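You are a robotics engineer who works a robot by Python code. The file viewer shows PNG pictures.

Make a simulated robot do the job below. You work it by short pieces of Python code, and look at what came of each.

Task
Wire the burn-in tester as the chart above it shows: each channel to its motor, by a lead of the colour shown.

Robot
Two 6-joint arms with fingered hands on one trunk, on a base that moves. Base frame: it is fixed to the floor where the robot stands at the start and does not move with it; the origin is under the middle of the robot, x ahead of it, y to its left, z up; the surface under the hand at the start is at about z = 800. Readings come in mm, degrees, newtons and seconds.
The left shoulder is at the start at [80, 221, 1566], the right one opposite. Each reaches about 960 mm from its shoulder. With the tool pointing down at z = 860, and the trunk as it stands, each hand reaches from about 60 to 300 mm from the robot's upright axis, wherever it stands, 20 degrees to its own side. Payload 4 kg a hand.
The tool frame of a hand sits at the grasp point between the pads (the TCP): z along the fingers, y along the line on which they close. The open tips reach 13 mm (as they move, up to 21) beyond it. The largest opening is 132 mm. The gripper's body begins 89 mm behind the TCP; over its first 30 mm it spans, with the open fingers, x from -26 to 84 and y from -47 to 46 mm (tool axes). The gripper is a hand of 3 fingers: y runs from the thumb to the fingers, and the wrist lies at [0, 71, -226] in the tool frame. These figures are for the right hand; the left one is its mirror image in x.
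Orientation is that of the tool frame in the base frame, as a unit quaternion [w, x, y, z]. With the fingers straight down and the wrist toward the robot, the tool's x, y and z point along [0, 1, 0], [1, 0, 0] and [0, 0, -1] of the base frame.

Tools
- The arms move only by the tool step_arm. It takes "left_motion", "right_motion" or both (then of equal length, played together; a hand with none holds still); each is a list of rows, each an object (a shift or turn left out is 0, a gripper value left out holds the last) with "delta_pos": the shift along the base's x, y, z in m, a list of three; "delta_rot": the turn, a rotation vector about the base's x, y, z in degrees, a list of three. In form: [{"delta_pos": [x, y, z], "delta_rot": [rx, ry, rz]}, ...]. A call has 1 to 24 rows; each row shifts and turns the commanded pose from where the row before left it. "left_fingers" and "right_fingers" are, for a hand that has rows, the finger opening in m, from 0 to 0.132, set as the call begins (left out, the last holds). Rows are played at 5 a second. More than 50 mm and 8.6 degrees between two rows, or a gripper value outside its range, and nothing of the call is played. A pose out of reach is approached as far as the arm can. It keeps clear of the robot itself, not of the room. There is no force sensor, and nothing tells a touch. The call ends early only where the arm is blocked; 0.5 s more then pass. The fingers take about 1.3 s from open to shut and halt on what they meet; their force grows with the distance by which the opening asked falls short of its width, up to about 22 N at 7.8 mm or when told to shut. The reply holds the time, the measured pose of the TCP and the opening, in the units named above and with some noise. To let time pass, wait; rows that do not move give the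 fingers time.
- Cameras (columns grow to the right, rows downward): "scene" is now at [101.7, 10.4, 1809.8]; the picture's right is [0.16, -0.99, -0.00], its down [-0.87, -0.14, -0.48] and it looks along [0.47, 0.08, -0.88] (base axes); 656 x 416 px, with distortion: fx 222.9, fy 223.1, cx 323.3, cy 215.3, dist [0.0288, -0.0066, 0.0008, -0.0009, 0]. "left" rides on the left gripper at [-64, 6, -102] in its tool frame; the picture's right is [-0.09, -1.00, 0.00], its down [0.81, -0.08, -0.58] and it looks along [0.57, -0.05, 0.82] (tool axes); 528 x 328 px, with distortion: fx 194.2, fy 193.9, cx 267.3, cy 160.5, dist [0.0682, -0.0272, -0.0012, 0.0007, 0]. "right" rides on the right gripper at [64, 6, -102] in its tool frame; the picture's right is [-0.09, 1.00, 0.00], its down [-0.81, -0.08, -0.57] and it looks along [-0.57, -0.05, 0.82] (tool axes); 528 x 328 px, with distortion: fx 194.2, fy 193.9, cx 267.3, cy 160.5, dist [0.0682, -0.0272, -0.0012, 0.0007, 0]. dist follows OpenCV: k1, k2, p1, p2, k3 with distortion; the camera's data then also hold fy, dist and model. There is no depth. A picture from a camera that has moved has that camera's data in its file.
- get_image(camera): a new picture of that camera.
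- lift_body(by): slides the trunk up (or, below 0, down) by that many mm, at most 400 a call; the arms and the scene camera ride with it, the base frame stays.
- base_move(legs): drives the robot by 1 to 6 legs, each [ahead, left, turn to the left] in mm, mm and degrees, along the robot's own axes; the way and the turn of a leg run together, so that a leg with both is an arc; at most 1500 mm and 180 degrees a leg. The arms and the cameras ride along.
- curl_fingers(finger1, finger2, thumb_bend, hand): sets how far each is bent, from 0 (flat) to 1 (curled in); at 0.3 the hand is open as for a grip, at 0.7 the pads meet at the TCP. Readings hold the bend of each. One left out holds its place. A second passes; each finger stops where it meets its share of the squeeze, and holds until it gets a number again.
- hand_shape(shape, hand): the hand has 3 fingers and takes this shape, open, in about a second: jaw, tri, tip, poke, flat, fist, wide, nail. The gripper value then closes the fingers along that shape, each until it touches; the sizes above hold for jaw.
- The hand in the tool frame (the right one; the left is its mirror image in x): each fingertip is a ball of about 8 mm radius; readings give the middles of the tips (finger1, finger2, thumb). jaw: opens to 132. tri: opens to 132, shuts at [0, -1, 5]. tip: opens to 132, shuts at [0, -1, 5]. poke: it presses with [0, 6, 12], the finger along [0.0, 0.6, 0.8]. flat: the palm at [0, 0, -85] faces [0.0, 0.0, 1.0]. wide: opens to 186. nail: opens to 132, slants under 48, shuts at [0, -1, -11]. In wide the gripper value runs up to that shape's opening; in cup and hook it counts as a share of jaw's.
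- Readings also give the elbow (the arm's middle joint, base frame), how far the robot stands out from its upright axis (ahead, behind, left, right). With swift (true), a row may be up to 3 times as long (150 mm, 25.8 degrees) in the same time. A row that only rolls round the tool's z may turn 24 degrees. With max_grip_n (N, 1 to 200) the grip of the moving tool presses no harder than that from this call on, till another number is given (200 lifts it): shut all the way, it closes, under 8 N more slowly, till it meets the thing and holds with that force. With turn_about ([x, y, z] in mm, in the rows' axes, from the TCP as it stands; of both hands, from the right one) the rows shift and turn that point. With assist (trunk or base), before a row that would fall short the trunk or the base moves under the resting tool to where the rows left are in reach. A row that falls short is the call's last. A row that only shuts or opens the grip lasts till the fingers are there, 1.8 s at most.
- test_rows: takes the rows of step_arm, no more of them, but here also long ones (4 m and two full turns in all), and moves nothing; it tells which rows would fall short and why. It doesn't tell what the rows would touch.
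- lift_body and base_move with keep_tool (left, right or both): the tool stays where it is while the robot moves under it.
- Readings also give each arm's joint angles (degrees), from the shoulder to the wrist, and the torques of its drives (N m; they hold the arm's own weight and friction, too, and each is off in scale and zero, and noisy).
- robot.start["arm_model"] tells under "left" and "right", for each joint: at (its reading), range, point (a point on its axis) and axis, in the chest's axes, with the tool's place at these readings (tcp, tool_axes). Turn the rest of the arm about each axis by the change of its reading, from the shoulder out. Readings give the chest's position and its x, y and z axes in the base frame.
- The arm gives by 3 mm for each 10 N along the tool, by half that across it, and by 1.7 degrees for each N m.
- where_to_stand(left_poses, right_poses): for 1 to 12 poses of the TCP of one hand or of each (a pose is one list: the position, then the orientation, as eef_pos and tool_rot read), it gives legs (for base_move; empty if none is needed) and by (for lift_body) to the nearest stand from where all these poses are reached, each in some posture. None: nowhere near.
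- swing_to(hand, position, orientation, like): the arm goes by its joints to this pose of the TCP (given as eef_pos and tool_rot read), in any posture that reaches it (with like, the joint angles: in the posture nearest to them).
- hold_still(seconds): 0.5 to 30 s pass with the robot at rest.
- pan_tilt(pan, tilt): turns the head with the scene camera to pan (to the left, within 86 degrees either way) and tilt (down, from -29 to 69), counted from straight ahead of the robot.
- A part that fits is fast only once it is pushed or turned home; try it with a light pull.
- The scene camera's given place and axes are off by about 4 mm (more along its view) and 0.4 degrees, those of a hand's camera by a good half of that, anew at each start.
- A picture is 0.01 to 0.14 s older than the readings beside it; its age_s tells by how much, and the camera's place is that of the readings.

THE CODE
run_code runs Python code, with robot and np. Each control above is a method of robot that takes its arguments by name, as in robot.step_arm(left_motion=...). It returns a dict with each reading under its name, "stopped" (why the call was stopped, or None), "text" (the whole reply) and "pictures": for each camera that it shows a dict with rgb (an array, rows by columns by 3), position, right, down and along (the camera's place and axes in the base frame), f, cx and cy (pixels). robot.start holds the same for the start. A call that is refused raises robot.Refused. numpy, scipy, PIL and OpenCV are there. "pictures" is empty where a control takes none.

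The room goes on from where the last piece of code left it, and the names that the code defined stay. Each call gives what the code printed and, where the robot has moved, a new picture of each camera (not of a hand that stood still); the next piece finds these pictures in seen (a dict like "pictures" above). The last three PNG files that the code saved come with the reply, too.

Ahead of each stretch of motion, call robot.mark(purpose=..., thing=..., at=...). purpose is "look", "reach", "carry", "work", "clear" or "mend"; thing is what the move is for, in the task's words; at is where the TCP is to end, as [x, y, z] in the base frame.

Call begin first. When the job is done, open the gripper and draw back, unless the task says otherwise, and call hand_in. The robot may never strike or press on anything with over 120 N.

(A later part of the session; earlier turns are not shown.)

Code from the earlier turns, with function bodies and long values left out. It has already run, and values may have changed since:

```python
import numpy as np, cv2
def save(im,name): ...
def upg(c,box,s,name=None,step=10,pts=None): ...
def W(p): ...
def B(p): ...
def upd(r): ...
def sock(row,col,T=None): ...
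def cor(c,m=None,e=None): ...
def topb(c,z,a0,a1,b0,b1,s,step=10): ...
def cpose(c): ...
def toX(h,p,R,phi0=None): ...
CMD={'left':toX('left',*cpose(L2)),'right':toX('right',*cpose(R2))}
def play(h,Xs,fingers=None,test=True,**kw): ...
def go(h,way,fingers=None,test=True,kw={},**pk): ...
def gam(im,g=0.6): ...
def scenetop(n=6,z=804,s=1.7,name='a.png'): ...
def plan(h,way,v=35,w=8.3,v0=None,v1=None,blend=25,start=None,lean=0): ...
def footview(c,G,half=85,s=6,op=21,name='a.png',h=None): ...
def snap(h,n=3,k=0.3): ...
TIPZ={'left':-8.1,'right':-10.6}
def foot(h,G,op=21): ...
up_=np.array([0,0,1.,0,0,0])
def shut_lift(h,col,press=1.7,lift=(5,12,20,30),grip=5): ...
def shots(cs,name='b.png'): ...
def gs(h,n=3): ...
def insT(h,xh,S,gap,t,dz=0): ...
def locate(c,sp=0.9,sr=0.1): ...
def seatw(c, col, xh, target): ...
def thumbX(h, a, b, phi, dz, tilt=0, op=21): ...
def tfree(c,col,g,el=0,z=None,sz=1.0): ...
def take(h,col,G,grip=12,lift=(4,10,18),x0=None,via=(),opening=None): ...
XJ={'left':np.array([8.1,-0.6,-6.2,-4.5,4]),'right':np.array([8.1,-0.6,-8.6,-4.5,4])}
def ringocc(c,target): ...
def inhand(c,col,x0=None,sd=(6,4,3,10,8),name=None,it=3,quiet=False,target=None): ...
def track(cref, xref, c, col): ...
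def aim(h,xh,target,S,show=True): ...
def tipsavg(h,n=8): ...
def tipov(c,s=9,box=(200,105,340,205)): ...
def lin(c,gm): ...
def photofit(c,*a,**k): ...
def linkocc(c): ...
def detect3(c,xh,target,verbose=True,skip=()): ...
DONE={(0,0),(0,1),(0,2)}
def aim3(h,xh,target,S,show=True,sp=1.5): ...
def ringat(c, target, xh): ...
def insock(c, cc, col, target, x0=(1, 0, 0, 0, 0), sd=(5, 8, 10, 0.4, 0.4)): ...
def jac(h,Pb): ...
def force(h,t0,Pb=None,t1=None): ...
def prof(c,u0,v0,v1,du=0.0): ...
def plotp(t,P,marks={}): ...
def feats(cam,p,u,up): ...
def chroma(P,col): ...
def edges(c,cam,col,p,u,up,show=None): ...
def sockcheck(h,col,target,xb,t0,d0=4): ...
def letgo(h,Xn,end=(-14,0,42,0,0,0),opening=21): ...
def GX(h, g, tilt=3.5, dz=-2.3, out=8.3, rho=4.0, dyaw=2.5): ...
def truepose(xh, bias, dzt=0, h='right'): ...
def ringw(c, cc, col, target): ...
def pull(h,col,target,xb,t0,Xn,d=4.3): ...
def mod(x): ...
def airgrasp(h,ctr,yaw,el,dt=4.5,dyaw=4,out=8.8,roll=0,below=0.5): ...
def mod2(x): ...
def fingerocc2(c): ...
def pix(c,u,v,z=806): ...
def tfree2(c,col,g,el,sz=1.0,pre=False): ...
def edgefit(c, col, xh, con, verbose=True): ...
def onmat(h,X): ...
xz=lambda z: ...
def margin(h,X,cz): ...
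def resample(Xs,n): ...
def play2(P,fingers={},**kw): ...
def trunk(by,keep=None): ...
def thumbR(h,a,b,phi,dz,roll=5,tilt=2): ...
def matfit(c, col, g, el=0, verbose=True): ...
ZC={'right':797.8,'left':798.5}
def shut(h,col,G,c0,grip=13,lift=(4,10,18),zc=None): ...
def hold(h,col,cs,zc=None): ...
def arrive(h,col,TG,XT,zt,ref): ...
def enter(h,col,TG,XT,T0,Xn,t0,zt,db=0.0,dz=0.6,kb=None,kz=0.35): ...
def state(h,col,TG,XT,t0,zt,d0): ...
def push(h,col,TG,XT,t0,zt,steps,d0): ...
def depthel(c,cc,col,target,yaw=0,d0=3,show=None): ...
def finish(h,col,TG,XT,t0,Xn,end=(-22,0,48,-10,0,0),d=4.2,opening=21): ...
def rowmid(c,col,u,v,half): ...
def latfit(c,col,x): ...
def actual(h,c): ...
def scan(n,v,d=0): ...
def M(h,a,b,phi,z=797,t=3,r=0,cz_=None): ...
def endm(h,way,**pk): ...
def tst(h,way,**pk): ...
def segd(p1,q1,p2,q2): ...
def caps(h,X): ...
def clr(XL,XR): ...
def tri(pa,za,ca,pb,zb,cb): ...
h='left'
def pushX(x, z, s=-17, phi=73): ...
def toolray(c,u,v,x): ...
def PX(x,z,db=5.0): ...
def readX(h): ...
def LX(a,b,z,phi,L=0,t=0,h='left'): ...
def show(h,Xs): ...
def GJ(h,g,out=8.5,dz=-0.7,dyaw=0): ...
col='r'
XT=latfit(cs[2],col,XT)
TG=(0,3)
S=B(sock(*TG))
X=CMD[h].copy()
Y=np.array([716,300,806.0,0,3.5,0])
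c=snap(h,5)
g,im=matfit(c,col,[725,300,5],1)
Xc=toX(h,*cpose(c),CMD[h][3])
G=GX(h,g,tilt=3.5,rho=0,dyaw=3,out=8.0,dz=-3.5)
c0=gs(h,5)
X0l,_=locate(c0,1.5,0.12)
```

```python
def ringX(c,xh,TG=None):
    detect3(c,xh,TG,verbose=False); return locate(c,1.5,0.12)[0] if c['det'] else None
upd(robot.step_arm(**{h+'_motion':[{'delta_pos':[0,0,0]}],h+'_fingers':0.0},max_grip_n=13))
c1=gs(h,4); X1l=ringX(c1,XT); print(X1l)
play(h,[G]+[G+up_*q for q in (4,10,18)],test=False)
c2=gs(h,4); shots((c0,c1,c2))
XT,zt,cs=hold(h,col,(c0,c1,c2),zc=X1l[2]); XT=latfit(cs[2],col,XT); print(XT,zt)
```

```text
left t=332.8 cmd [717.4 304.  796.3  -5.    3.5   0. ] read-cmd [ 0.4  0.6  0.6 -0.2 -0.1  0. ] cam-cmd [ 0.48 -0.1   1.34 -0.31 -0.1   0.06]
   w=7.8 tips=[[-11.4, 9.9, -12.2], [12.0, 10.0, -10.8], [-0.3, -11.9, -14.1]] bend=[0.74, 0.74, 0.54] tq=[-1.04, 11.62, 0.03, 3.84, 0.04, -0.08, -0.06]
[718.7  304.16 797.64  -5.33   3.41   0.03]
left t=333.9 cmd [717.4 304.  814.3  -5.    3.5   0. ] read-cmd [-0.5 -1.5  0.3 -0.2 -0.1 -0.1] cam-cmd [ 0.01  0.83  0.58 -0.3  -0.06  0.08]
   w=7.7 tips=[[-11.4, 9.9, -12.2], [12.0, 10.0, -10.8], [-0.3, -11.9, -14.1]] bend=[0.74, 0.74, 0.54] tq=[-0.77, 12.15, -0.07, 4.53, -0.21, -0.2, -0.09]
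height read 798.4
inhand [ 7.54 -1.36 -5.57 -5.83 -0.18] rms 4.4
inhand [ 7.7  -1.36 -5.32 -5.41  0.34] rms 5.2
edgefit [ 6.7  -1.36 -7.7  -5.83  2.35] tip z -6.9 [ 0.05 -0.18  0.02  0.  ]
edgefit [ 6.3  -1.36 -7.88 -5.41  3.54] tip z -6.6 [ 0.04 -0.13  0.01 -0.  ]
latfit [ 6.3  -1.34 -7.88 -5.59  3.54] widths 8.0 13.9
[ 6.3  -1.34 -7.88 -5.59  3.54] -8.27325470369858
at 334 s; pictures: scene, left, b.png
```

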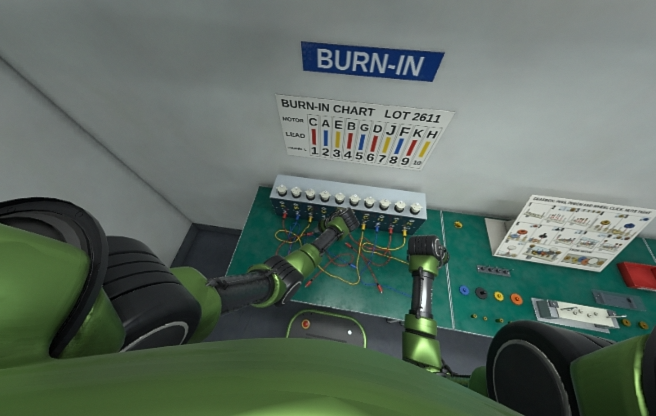

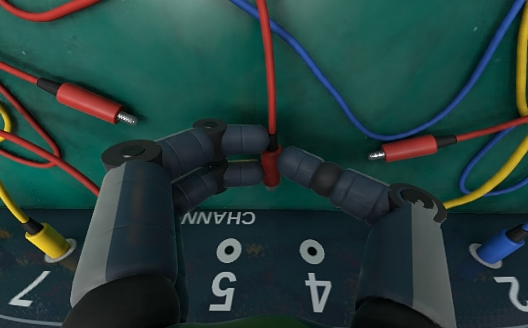

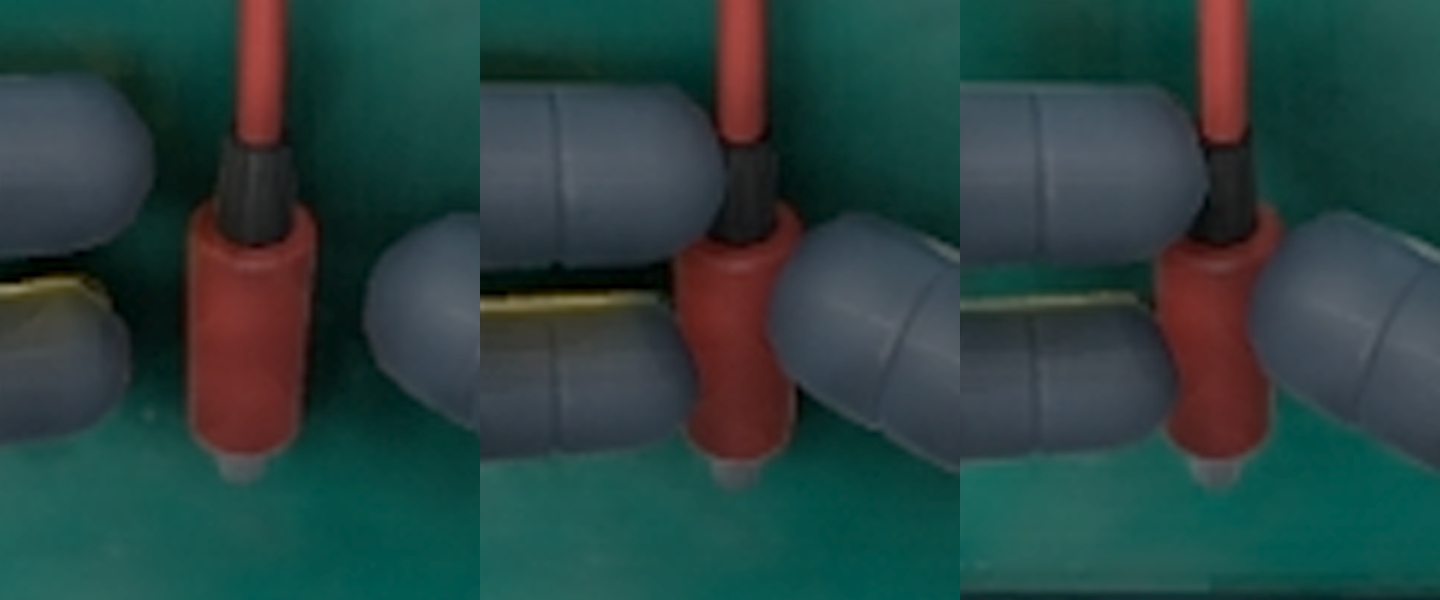

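```python
TIPZ['left']=-10.4; ZC['left']=797.7; XJ['left']=np.array([8.1,-1.2,-8.0,-5.5,3.5])
T0=5.0; F=insT(h,XT,S,4,T0,0.2); print(F)
robot.mark(purpose='carry',thing='red lead to channel 4',at=W(F[:3]).round().tolist())
go(h,[F+[-20,-2,1,0,0,0],F],v=18,v0=10,v1=6,blend=15)
c,Xn,xe,t0=arrive(h,col,TG,XT,zt,cs[2])
```

```text
[763.21 334.95 830.81  -5.47   5.     0.  ]
left t=335.5 cmd [763.2 334.9 830.8  -5.5   5.    0. ] read-cmd [-0.5  0.9  0.6 -0.3  0.1 -0. ] cam-cmd [-0.2   0.08  0.93 -0.36 -0.02  0.01]
   w=7.7 tips=[[-11.4, 9.9, -12.2], [12.0, 10.0, -10.8], [-0.3, -11.9, -14.1]] bend=[0.74, 0.74, 0.54] tq=[-1.56, 15.04, -0.15, 3.91, -0.18, 0.08, -0.15]
rings [(0, 4)] actual-cmd [-0.23 -0.01  0.91 -0.36 -0.02  0.01] tip [-4.22 -0.18  1.1 ] [-0.25  1.41]
edgefit [ 6.31 -1.34 -7.9  -5.59  3.4 ] tip z -6.7 [ 0.05 -0.16  0.01 -0.  ]
at 336 s; pictures: scene, left, b.png, a.png
```

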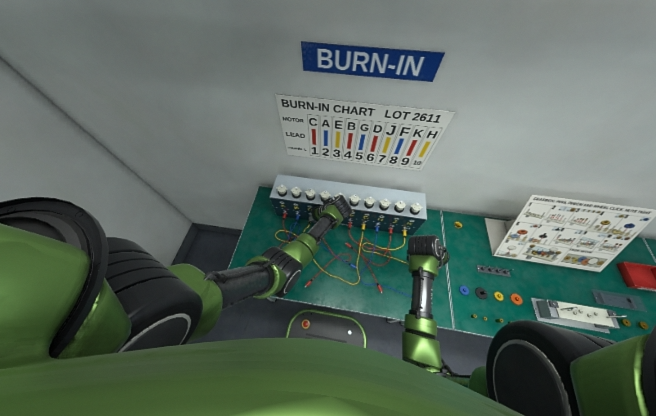

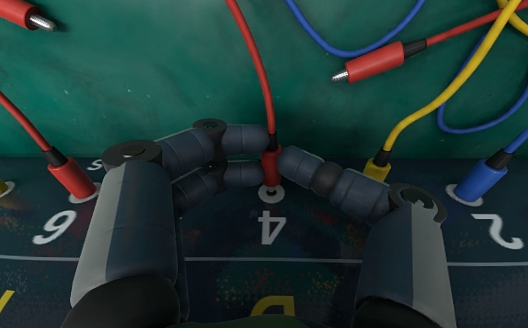

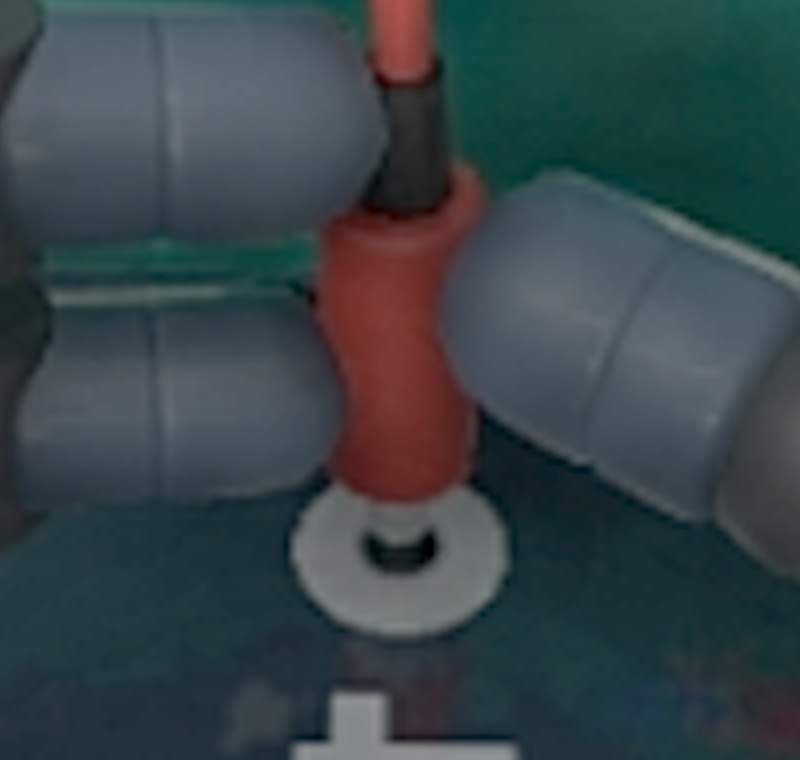

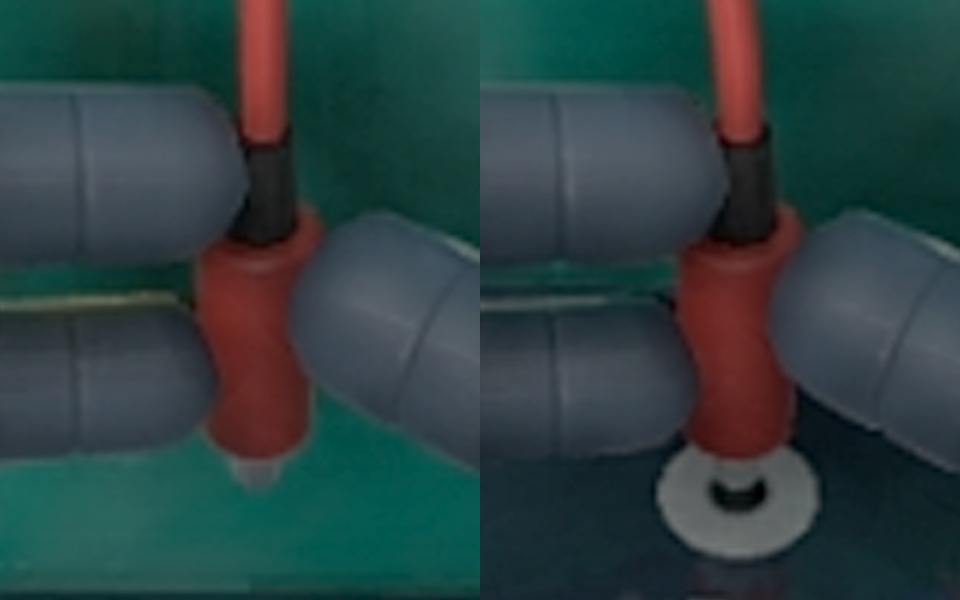

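```python
def near(h,col,TG,XT,T0,Xn,gap=0.8,db=0,dz=0.3):
    S=B(sock(*TG)); CMD[h]=np.r_[Xn[:3],CMD[h][3:]+0.8*(Xn-CMD[h])[3:]]
    robot.mark(purpose='work',thing='plug into its socket',at=W(insT(h,XT,S,-8,T0)[:3]).round().tolist())
    F=insT(h,XT,S+[0,db,0],gap,T0,dz); X=CMD[h].copy()
    play(h,[X,F-[0.5*(F-X)[0],0,0,0,0,0],F],test=False)
    return aim3(h,XT,TG,S)
c,Xn=near(h,col,TG,XT,T0,Xn)
```

```text
left t=336.2 cmd [766.4 335.  830.9  -5.5   5.    0. ] read-cmd [-0.8  0.  -1.3  0.2 -0.2 -0.1] cam-cmd [-0.92 -0.52 -0.28  0.19  0.04  0.01]
   w=7.6 tips=[[-11.9, 10.7, -10.7], [12.0, 10.0, -10.8], [-0.3, -11.9, -14.1]] bend=[0.74, 0.74, 0.54] tq=[-0.4, 15.5, -0.11, 4.48, -0.12, 0.16, 0.08]
rings [(0, 4)] actual-cmd [-0.61 -0.46  0.07  0.19  0.05  0.01] tip [-1.42 -0.37  0.39] [0.31 1.49]
at 336 s; pictures: scene, b.png
```

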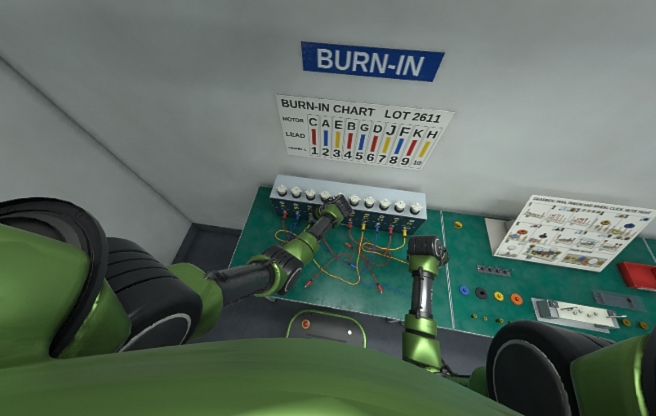

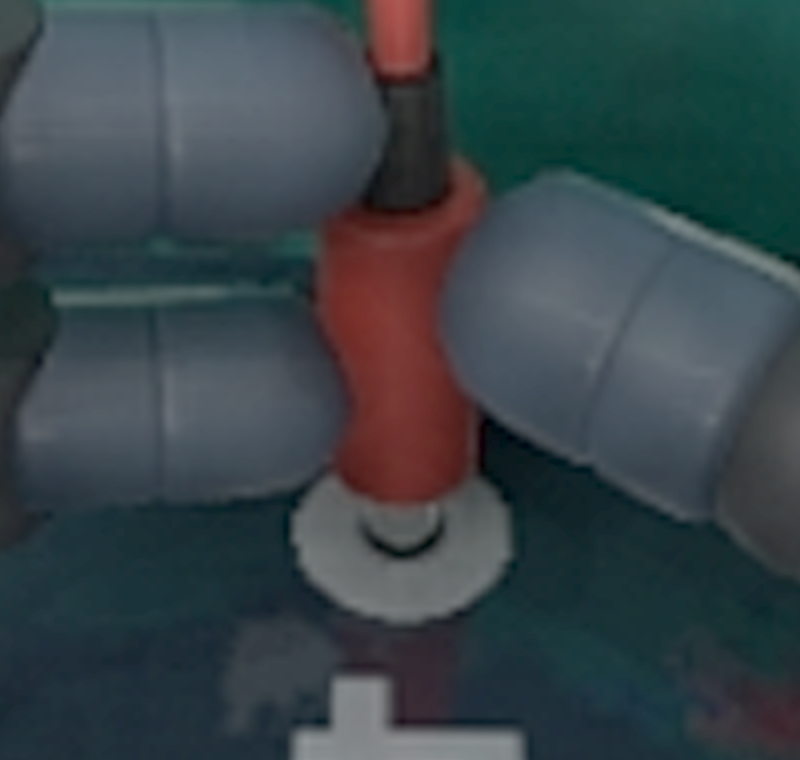

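```python
c,Xn,x=push(h,col,TG,XT,t0,zt,[(1.5,0.1,0.1),(3,0.1,0.2)],1.5)
```

```text
left t=336.9 cmd [769.4 335.1 831.1  -5.5   5.    0. ] read-cmd [-0.5  0.8 -0.2  0.2 -0.2 -0.1] cam-cmd [-1.08  0.32  0.26  0.21 -0.16 -0.  ]
   w=7.6 tips=[[-11.9, 10.7, -10.7], [12.0, 10.0, -10.8], [-0.3, -11.9, -14.1]] bend=[0.74, 0.74, 0.54] tq=[0.6, 17.96, 0.12, 5.08, -0.53, 0.72, 0.35]
rings [(0, 4)] actual [768.2 334.7 831.3  -5.3   4.8  -0. ] -cmd [-1.2 -0.3  0.2  0.2 -0.2 -0. ]
force by hand [ 4.9  1.1 -1.5] resid [-0.99 -0.92 -0.29 -0.22  0.1  -0.11]
edges: depth 1.8 el 3.6 resid [ 0.06 -0.17  0.01] front only 1.0
tip [ 1.05 -0.13  0.58] [0.32 1.27]
edgefit [ 5.8  -1.34 -8.   -5.59  2.73] tip z -7.0 [ 0.04 -0.13  0.01 -0.  ]
at 337 s; pictures: scene, b.png
```

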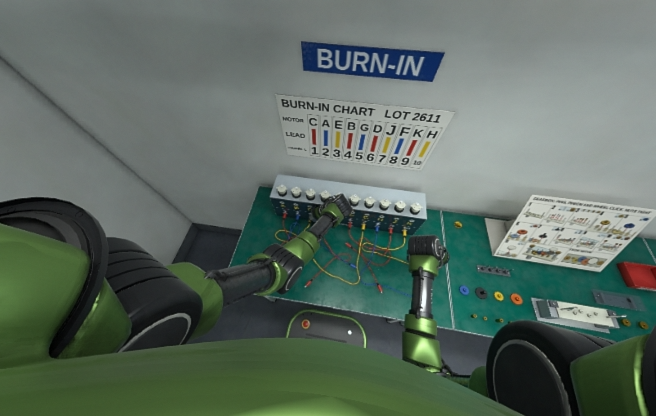

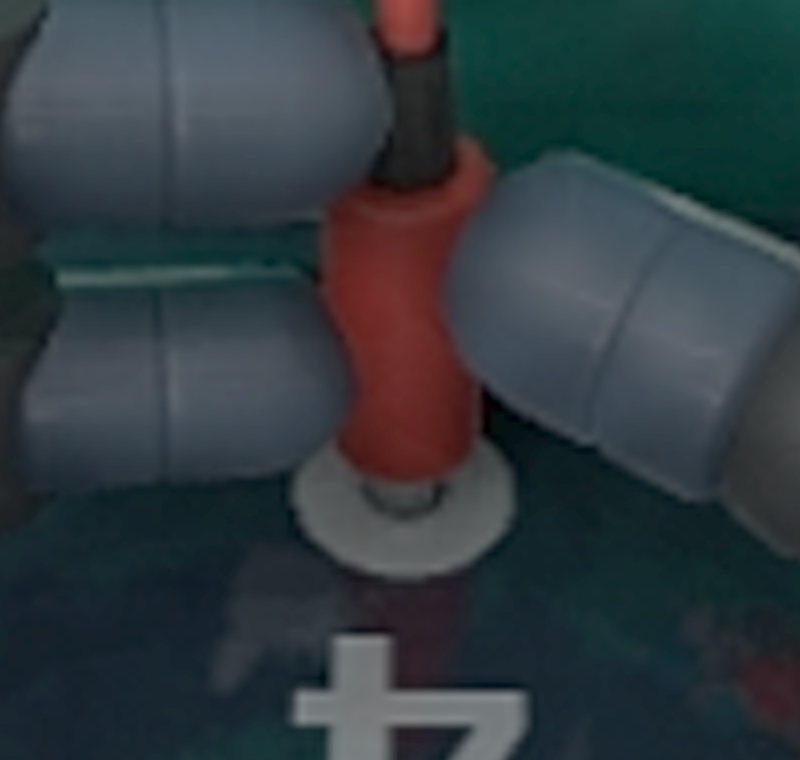

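```python
c,Xn,x=push(h,col,TG,XT,t0,zt,[(1.5,0,0),(3,-0.1,0),(4.5,-0.2,0)],5)
```

```text
left t=337.9 cmd [773.9 334.9 831.1  -5.5   5.    0. ] read-cmd [-2.7 -0.1 -1.   0.2 -0.2 -0. ] cam-cmd [-1.72  1.48 -0.57  0.1  -0.19  0.08]
   w=7.6 tips=[[-11.9, 10.7, -10.7], [12.0, 10.0, -10.8], [-0.3, -11.9, -14.1]] bend=[0.74, 0.74, 0.54] tq=[0.83, 19.8, -0.03, 6.83, -1.11, 1.28, 0.65]
rings [(0, 4)] actual [771.5 335.1 829.8  -5.4   4.8   0.1] -cmd [-2.4  0.3 -1.3  0.1 -0.2  0.1]
force by hand [8.1 1.4 0.3] resid [-0.68  0.05 -0.44 -0.16  0.07 -0.09]
edges: depth 3.2 el 2.6 resid [ 0.02 -0.07  0.  ] front only 2.6
tip [ 4.36  0.2  -0.87] [0.2  1.24]
edgefit [ 5.49 -1.34 -8.11 -5.59  1.72] tip z -7.5 [ 0.03 -0.09  0.01 -0.  ]
at 338 s; pictures: scene, b.png
```

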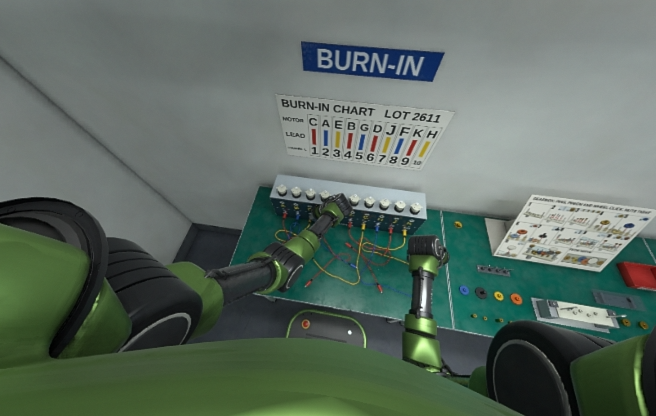

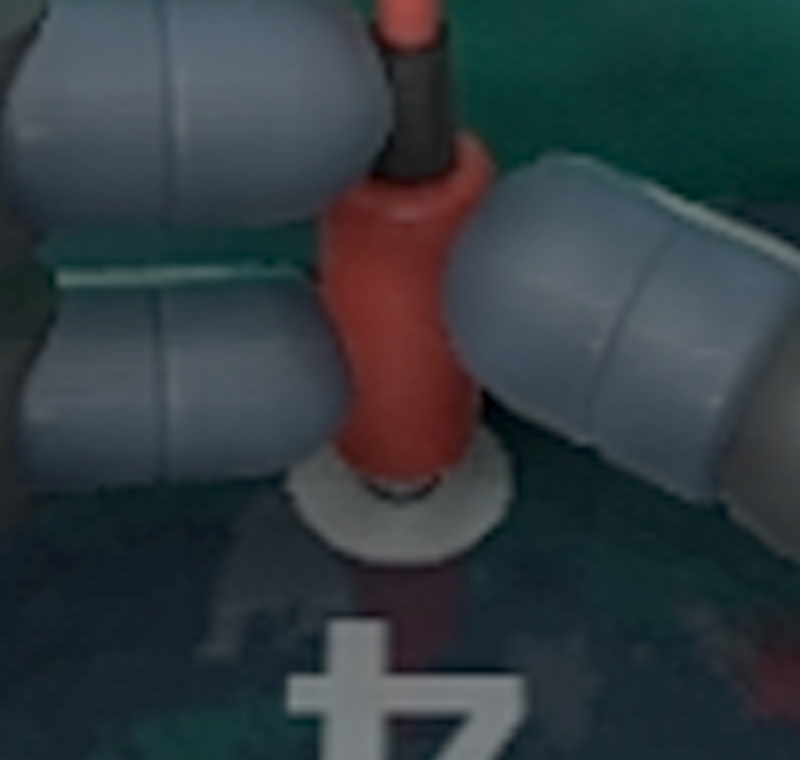

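```python
c,Xn,x=push(h,col,TG,XT,t0,zt,[(0.6,0,0.8),(2,-0.1,1.3),(3.5,-0.2,1.5)],6)
```

```text
left t=338.9 cmd [777.4 334.7 832.6  -5.5   5.    0. ] read-cmd [-3.3 -0.2 -1.8  0.3 -0.2 -0. ] cam-cmd [-2.13  0.88 -2.47  0.36 -0.18 -0.04]
   w=7.6 tips=[[-12.3, 10.9, -12.3], [12.0, 10.0, -10.8], [-0.3, -11.9, -14.1]] bend=[0.74, 0.74, 0.55] tq=[-0.01, 19.04, 0.21, 7.05, -0.78, 1.15, 0.39]
rings [(0, 4)] actual [775.8 334.7 830.6  -5.1   4.8  -0. ] -cmd [-1.6  0.  -2.   0.4 -0.2 -0. ]
force by hand [ 5.9 -0.1  1.6] resid [-0.83  0.53 -0.7  -0.12  0.01 -0.  ]
edges: depth 6.6 el 1.8 resid [ 0.07 -0.21  0.01] front only 6.3
tip [ 8.61 -0.12 -0.04] [0.47 1.26]
edgefit [ 4.34 -1.34 -8.03 -5.59  3.24] tip z -6.9 [ 0.06 -0.19  0.02 -0.  ]
at 339 s; pictures: scene, left, b.png
```

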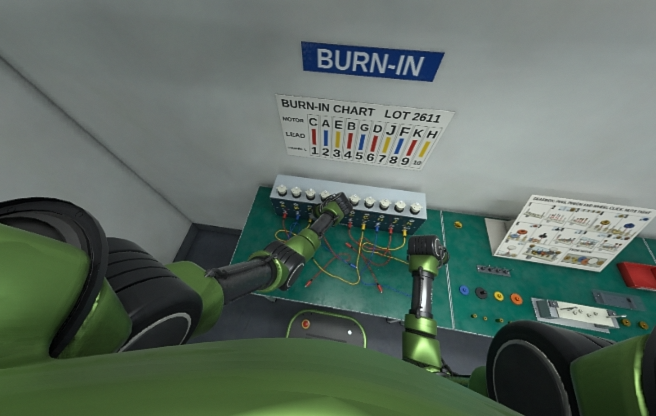

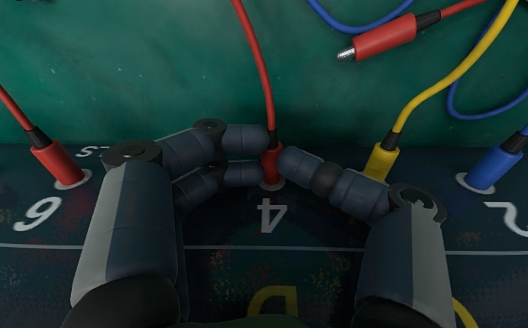

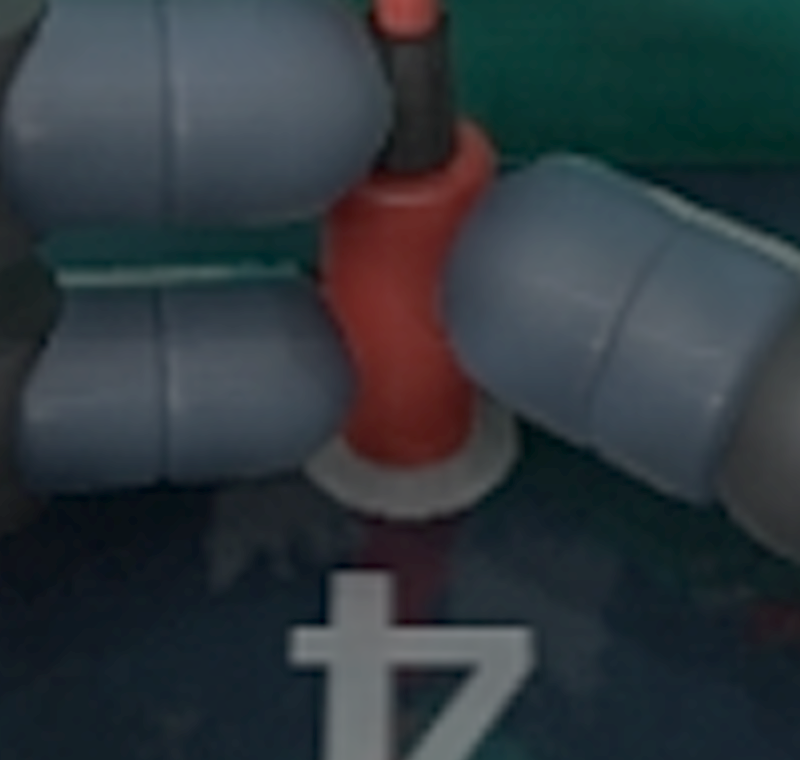

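```python
c,Xn,x=push(h,col,TG,XT,t0,zt,[(1.2,0,0.1),(2.6,-0.1,0.2)],8); print(seatw(c,col,XT+[-2,0,0,0,0],TG))
```

```text
left t=339.6 cmd [780.  334.6 832.8  -5.5   5.    0. ] read-cmd [-3.5  0.  -1.8  0.3 -0.2 -0. ] cam-cmd [-2.42  1.1  -2.1   0.25 -0.22  0.12]
   w=7.6 tips=[[-12.4, 9.1, -11.0], [12.0, 10.0, -10.8], [-0.3, -11.9, -14.1]] bend=[0.74, 0.74, 0.55] tq=[-0.04, 20.12, -0.62, 6.86, -0.92, 1.74, 0.65]
rings [(0, 4)] actual [777.9 334.9 831.   -5.2   4.8   0.1] -cmd [-2.1  0.4 -1.8  0.2 -0.2  0.1]
force by hand [ 9.2 -0.2 -1.1] resid [-0.43  0.17 -0.33 -0.09  0.03 -0.04]
edges: depth 8.7 el 1.6 resid [ 0.07 -0.23  0.01] front only 8.6
tip [10.71  0.04  0.3 ] [0.36 1.24]
edgefit [ 4.2  -1.34 -8.03 -5.59  3.39] tip z -6.8 [ 0.08 -0.26  0.02 -0.  ]
ring shows 3.71 mm
3.71209372309472
at 340 s; pictures: scene, b.png
```

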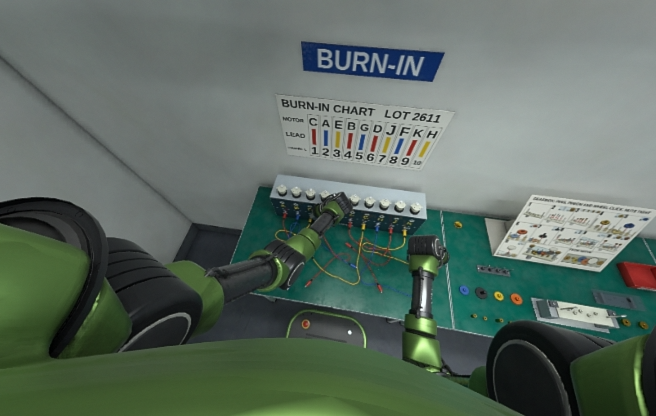

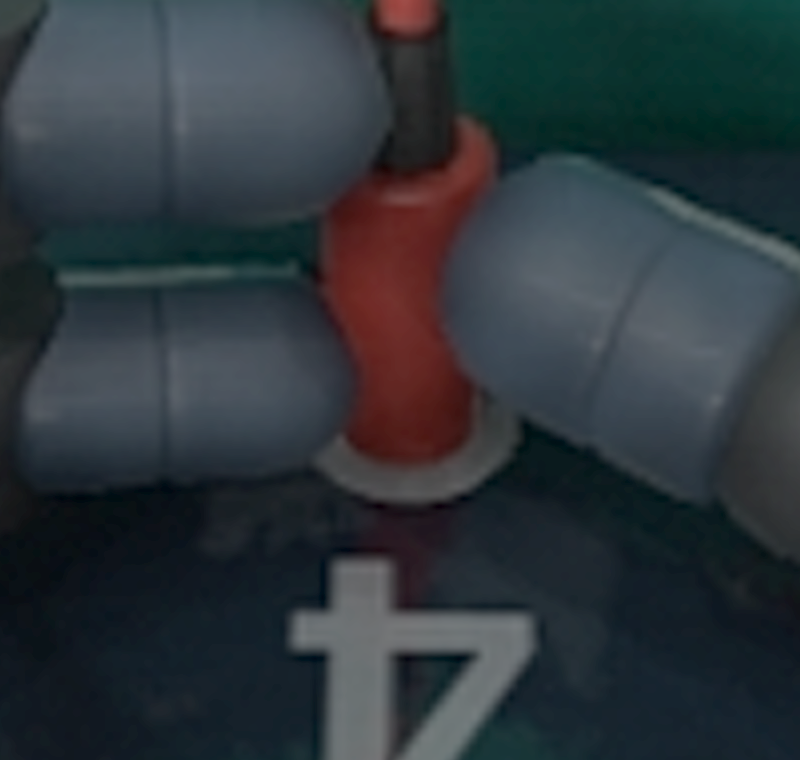

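```python
c,Xn,x=push(h,col,TG,XT,t0,zt,[(1.2,0,0.1)],8); w=seatw(c,col,XT+[-2,0,0,0,0],TG)
if x is not None and x[2]>7.8 and w>3.3:
    c,Xn=finish(h,col,TG,XT,t0,Xn,end=(-28,0,48,0,3,0),d=4.6)
```

```text
left t=340.0 cmd [781.2 334.6 832.9  -5.5   5.    0. ] read-cmd [-4.4  0.4 -1.7  0.3 -0.2 -0. ] cam-cmd [-3.35  1.5  -2.    0.23 -0.22  0.13]
   w=7.6 tips=[[-12.5, 9.5, -11.7], [12.0, 10.0, -10.8], [-0.3, -11.9, -14.1]] bend=[0.74, 0.74, 0.55] tq=[1.17, 21.28, -0.64, 7.11, -1.23, 1.64, 0.76]
rings [(0, 4)] actual [779.3 340.7 832.1  -5.2   4.8   0.2] -cmd [-2.   6.1 -0.8  0.3 -0.2  0.2]
force by hand [ 9.8  1.2 -0.3] resid [-0.85 -0.56 -0.29 -0.16  0.06 -0.05]
edges: depth -24.0 el -30.3 resid [-2.28  4.53  2.62] front only -4.6
tip [12.07  5.84  1.42] [0.36 1.25]
edgefit [ 3.94 -1.34 -8.01 -5.59  3.88] tip z -6.6 [ 0.04 -0.13  0.01 -0.  ]
ring shows 3.79 mm
at 340 s; pictures: scene, b.png
```

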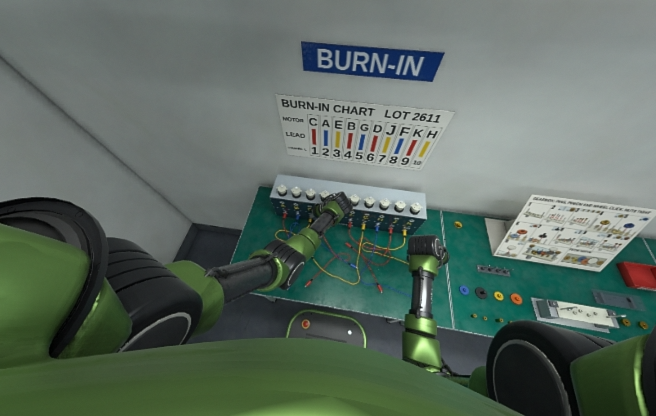

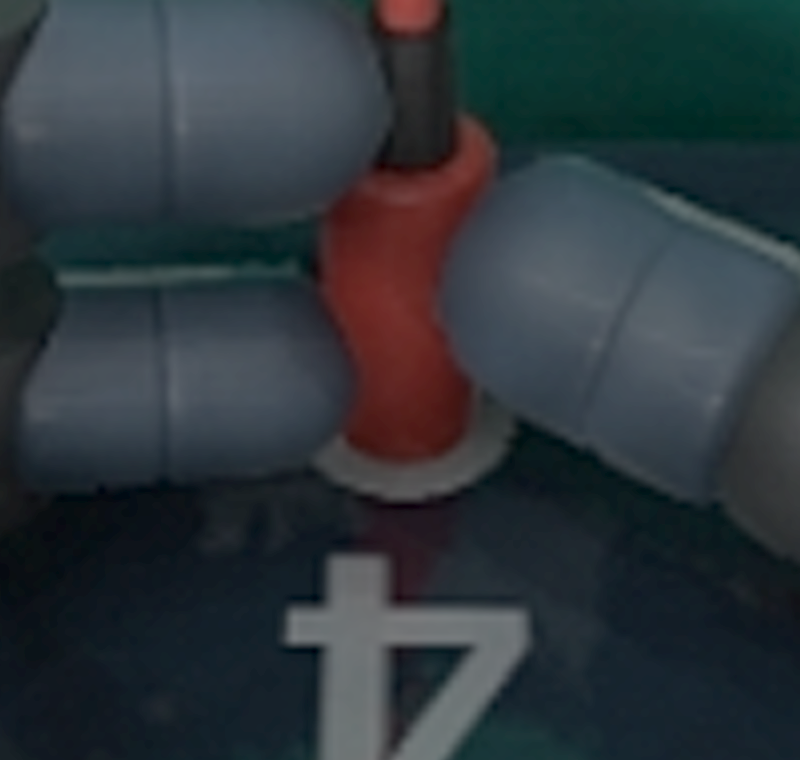

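```python
Xn=np.array([778.2,334.9,831.1,-5.2,4.8,0.1])
c,Xn2,x=pull(h,col,TG,XT,t0,Xn,4.0); print(seatw(c,col,XT+[-2,0,0,0,0],TG))
```

```text
left t=340.8 cmd [774.2 334.9 830.3  -5.5   5.    0. ] read-cmd [ 1.9 -0.1  0.6  0.3  0.2 -0. ] cam-cmd [ 1.94  1.56  1.5   0.14  0.11 -0.07]
   w=7.6 tips=[[-12.5, 9.5, -11.7], [12.0, 10.0, -10.8], [-0.3, -11.9, -14.1]] bend=[0.74, 0.74, 0.55] tq=[-1.31, 12.94, -0.37, 4.07, 0.1, -0.02, -0.18]
rings [(0, 4)] actual [776.  334.9 831.7  -5.3   5.1  -0.1] -cmd [ 1.8 -0.   1.4  0.1  0.1 -0.1]
force by hand [-0.6 -0.2 -1.2] resid [-0.43  1.21 -0.71 -0.09  0.03 -0.05]
edges: depth 8.2 el 2.7 resid [ 0.02 -0.05  0.  ] front only 7.9
ring shows 3.98 mm
3.980185527128833
at 341 s; pictures: scene, b.png
```

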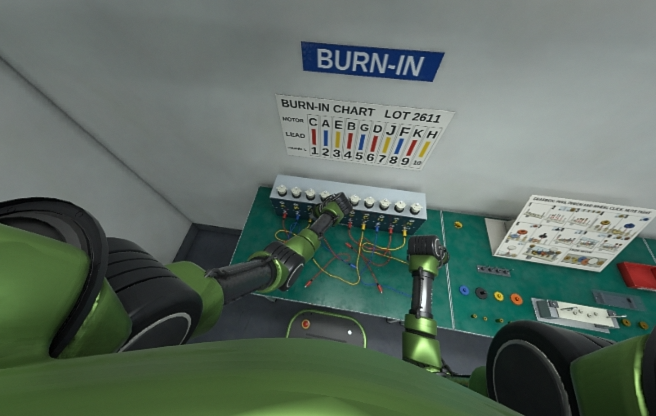

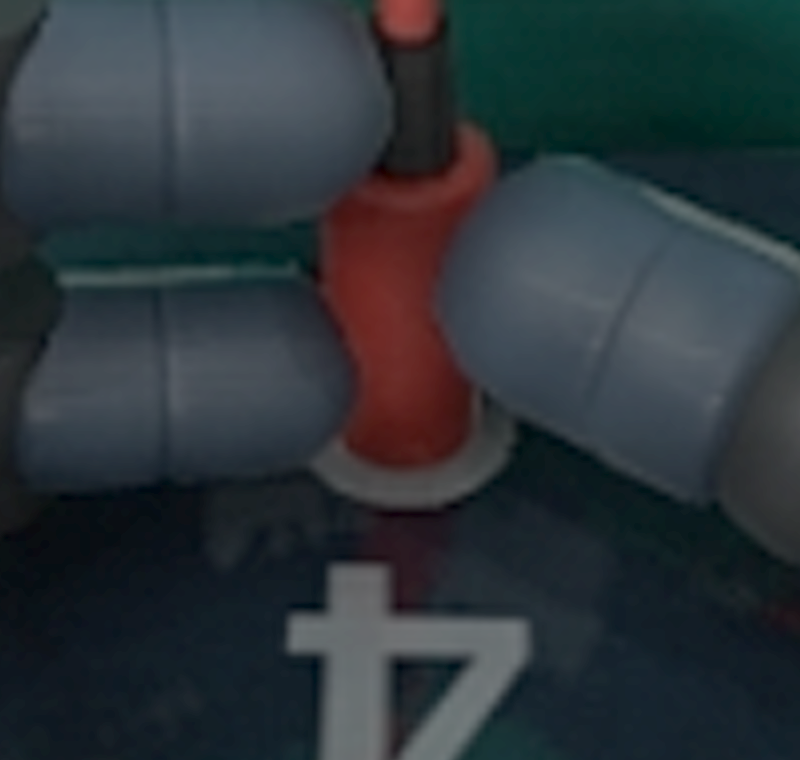

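```python
DONE.add(TG); letgo(h,Xn2,(-22,4,48,2,3,0),21)
XP=np.array([690,610,905,-5,18,0.]); gy=[619,352,14]
GR=GX('right',gy,tilt=3,rho=0,dyaw=3,out=8.3,dz=-2.6); HR=GR+up_*24
robot.mark(purpose='reach',thing='free plug of the yellow lead of channel 7',at=W(GR[:3]).round().tolist())
PL=plan('left',[[715,420,900,-5,12,0],XP],v=45,v0=30); PR=plan('right',[[620,150,890,8,8,0],[610,320,860,15,4,0],HR],v=42)
n=max(len(PL),len(PR))-1; PLs=np.vstack([PL,np.repeat(PL[-1:],n+1-len(PL),0)])
cl_=[clr(a,b) for a,b in zip(PLs,PR)]; print(cl_); ok=show('left',PL)&show('right',PR)
if ok and min(cl_)>25:
    play2({'left':PLs,'right':PR},{'right':21})
    h='right'; col='y'; c=snap(h,5); cs_=scenetop(name='c.png')
    save(gam(topb(cor(c),804,540,760,240,480,5,step=20),0.75),'a.png')
```

```text
[198, 195, 187, 183, 183, 180, 171, 152, 126, 88, 53, 43, 40]
8 rows, margins [21, 22, 24, 28, 33, 38, 44, 47, 48] err 0.0
12 rows, margins [34, 31, 27, 23, 19, 16, 13, 11, 10, 10, 12, 16, 20] err 0.0
right t=347.1 cmd [611.4 350.3 818.6  17.    3.    0. ] read-cmd [ 0.8 -0.7 -1.5 -0.4  0.2  0.2] cam-cmd [ 1.49 -0.71 -0.21 -0.32  0.14  0.24]
   w=21.5 tips=[[11.8, 19.6, -11.1], [-12.2, 18.9, -11.1], [-0.1, -20.4, -12.1]] bend=[0.69, 0.69, 0.48] tq=[-0.65, 14.6, -0.86, 5.25, -0.36, -0.25, 0.08]
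at 347 s; pictures: scene, right, left, c.png, a.png
```

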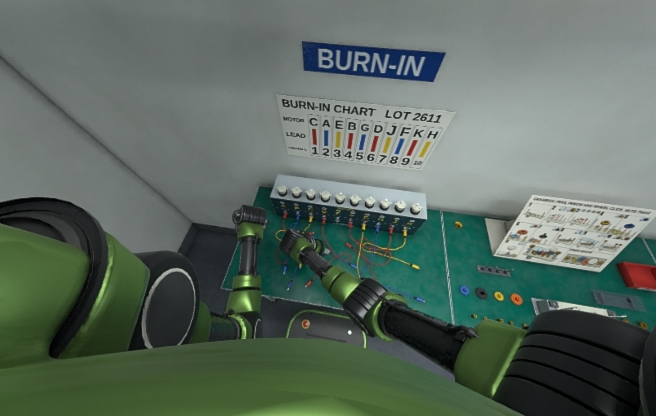

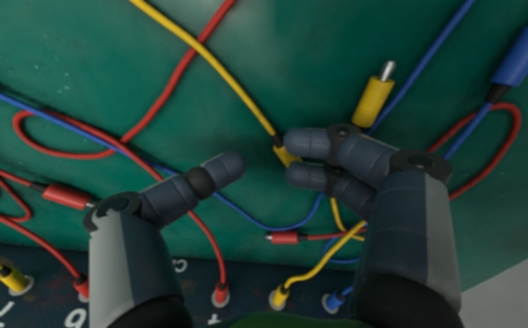

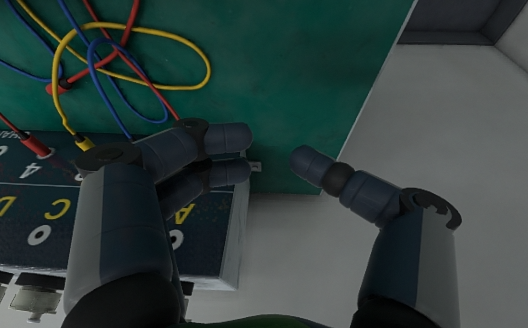

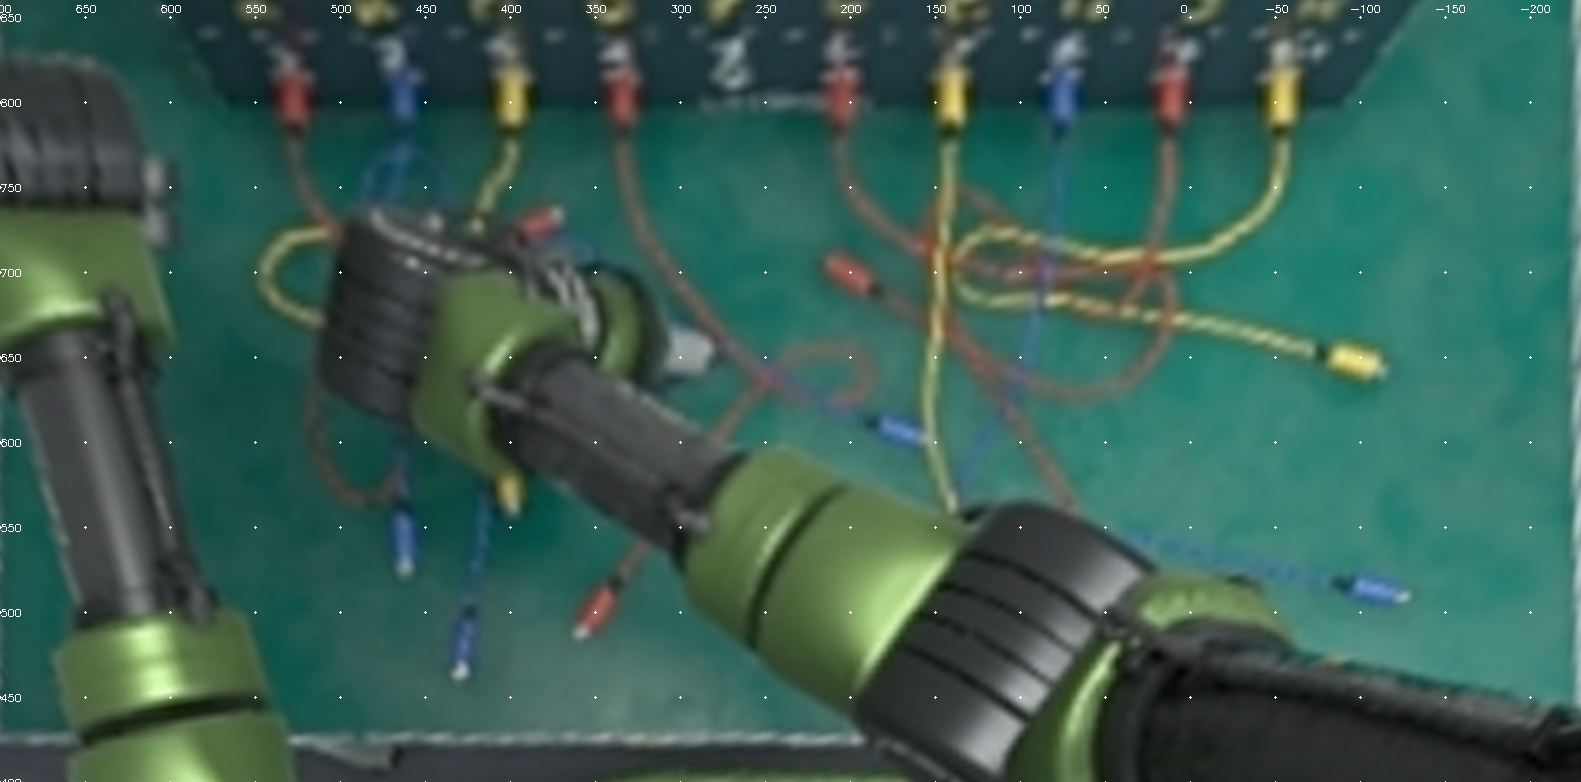

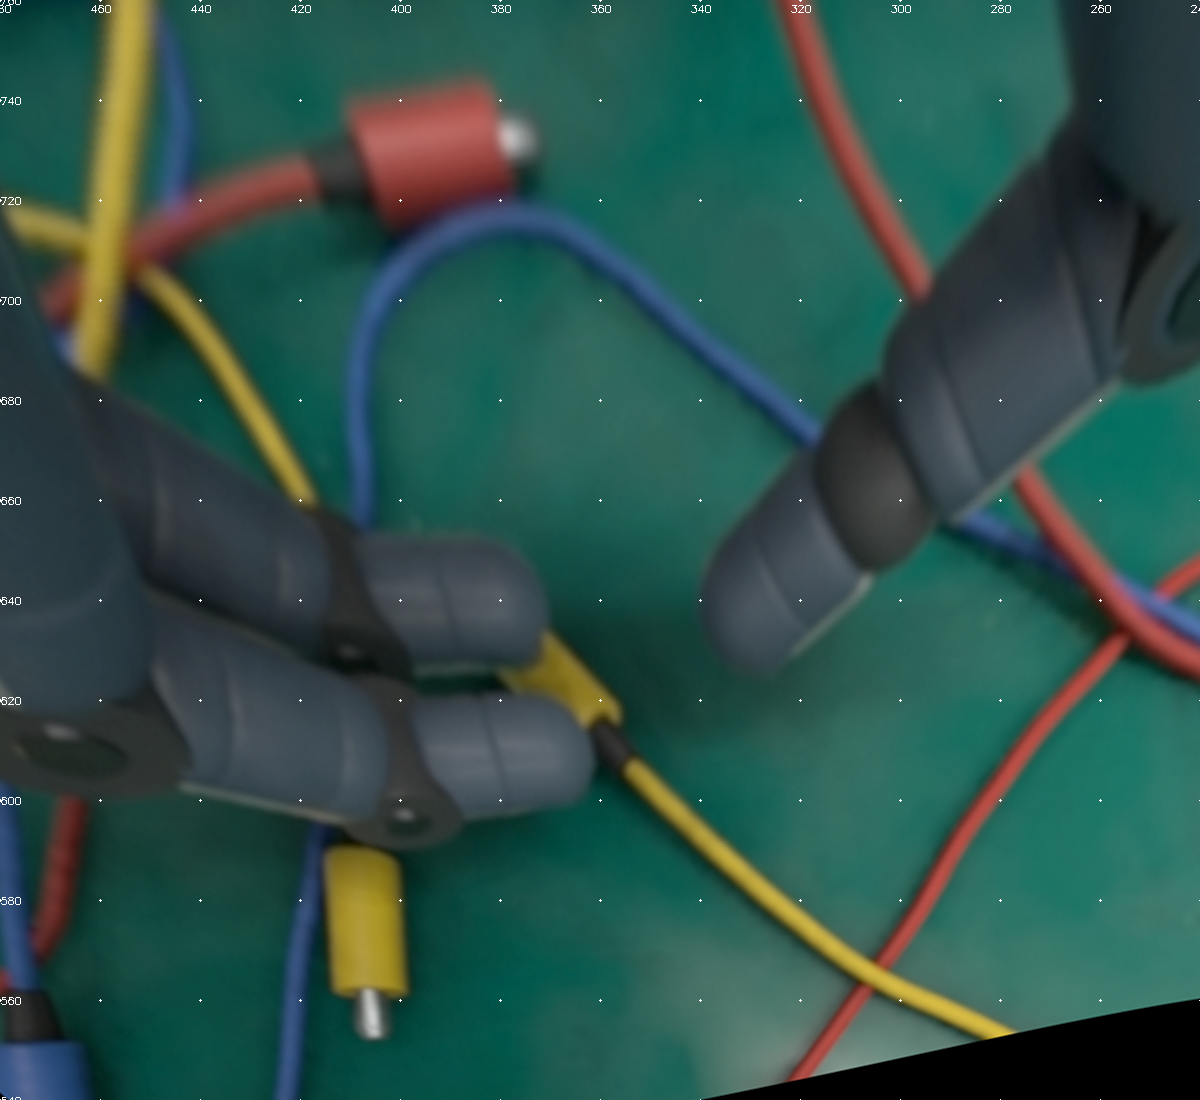

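```python
gy=[621.5,367,44]
G=GX(h,gy,tilt=3.5,rho=0,dyaw=3,out=8.3,dz=-2.6)
go(h,[G+up_*17],fingers=18,v=15)
c=snap(h,5); g,im=matfit(c,col,gy,1); save(im,'b.png')
G=GX(h,g,tilt=3.5,rho=0,dyaw=3,out=8.3,dz=-2.6); footview(c,G,70,7,op=18); print(G)
```

```text
right t=349.0 cmd [615.8 361.8 811.8  47.    3.5   0. ] read-cmd [ 1.5  0.3  1.6 -0.1  0.1 -0.3] cam-cmd [ 1.31  2.    1.08 -0.04  0.01 -0.27]
   w=17.9 tips=[[12.6, 17.0, -11.3], [-12.0, 17.6, -9.9], [-0.1, -18.2, -12.1]] bend=[0.7, 0.7, 0.49] tq=[-1.13, 13.06, -0.96, 6.03, -0.42, -0.1, 0.08]
on mat [620.97 367.81  44.37   5.07  -0.6 ] z 805.9 rms 7.4
matfit [621.72 368.55  44.37 805.69   0.83] [-0.    0.01 -0.  ]
[616.09 363.32 794.75  47.37   3.5    0.  ]
at 349 s; pictures: scene, right, b.png, a.png
```

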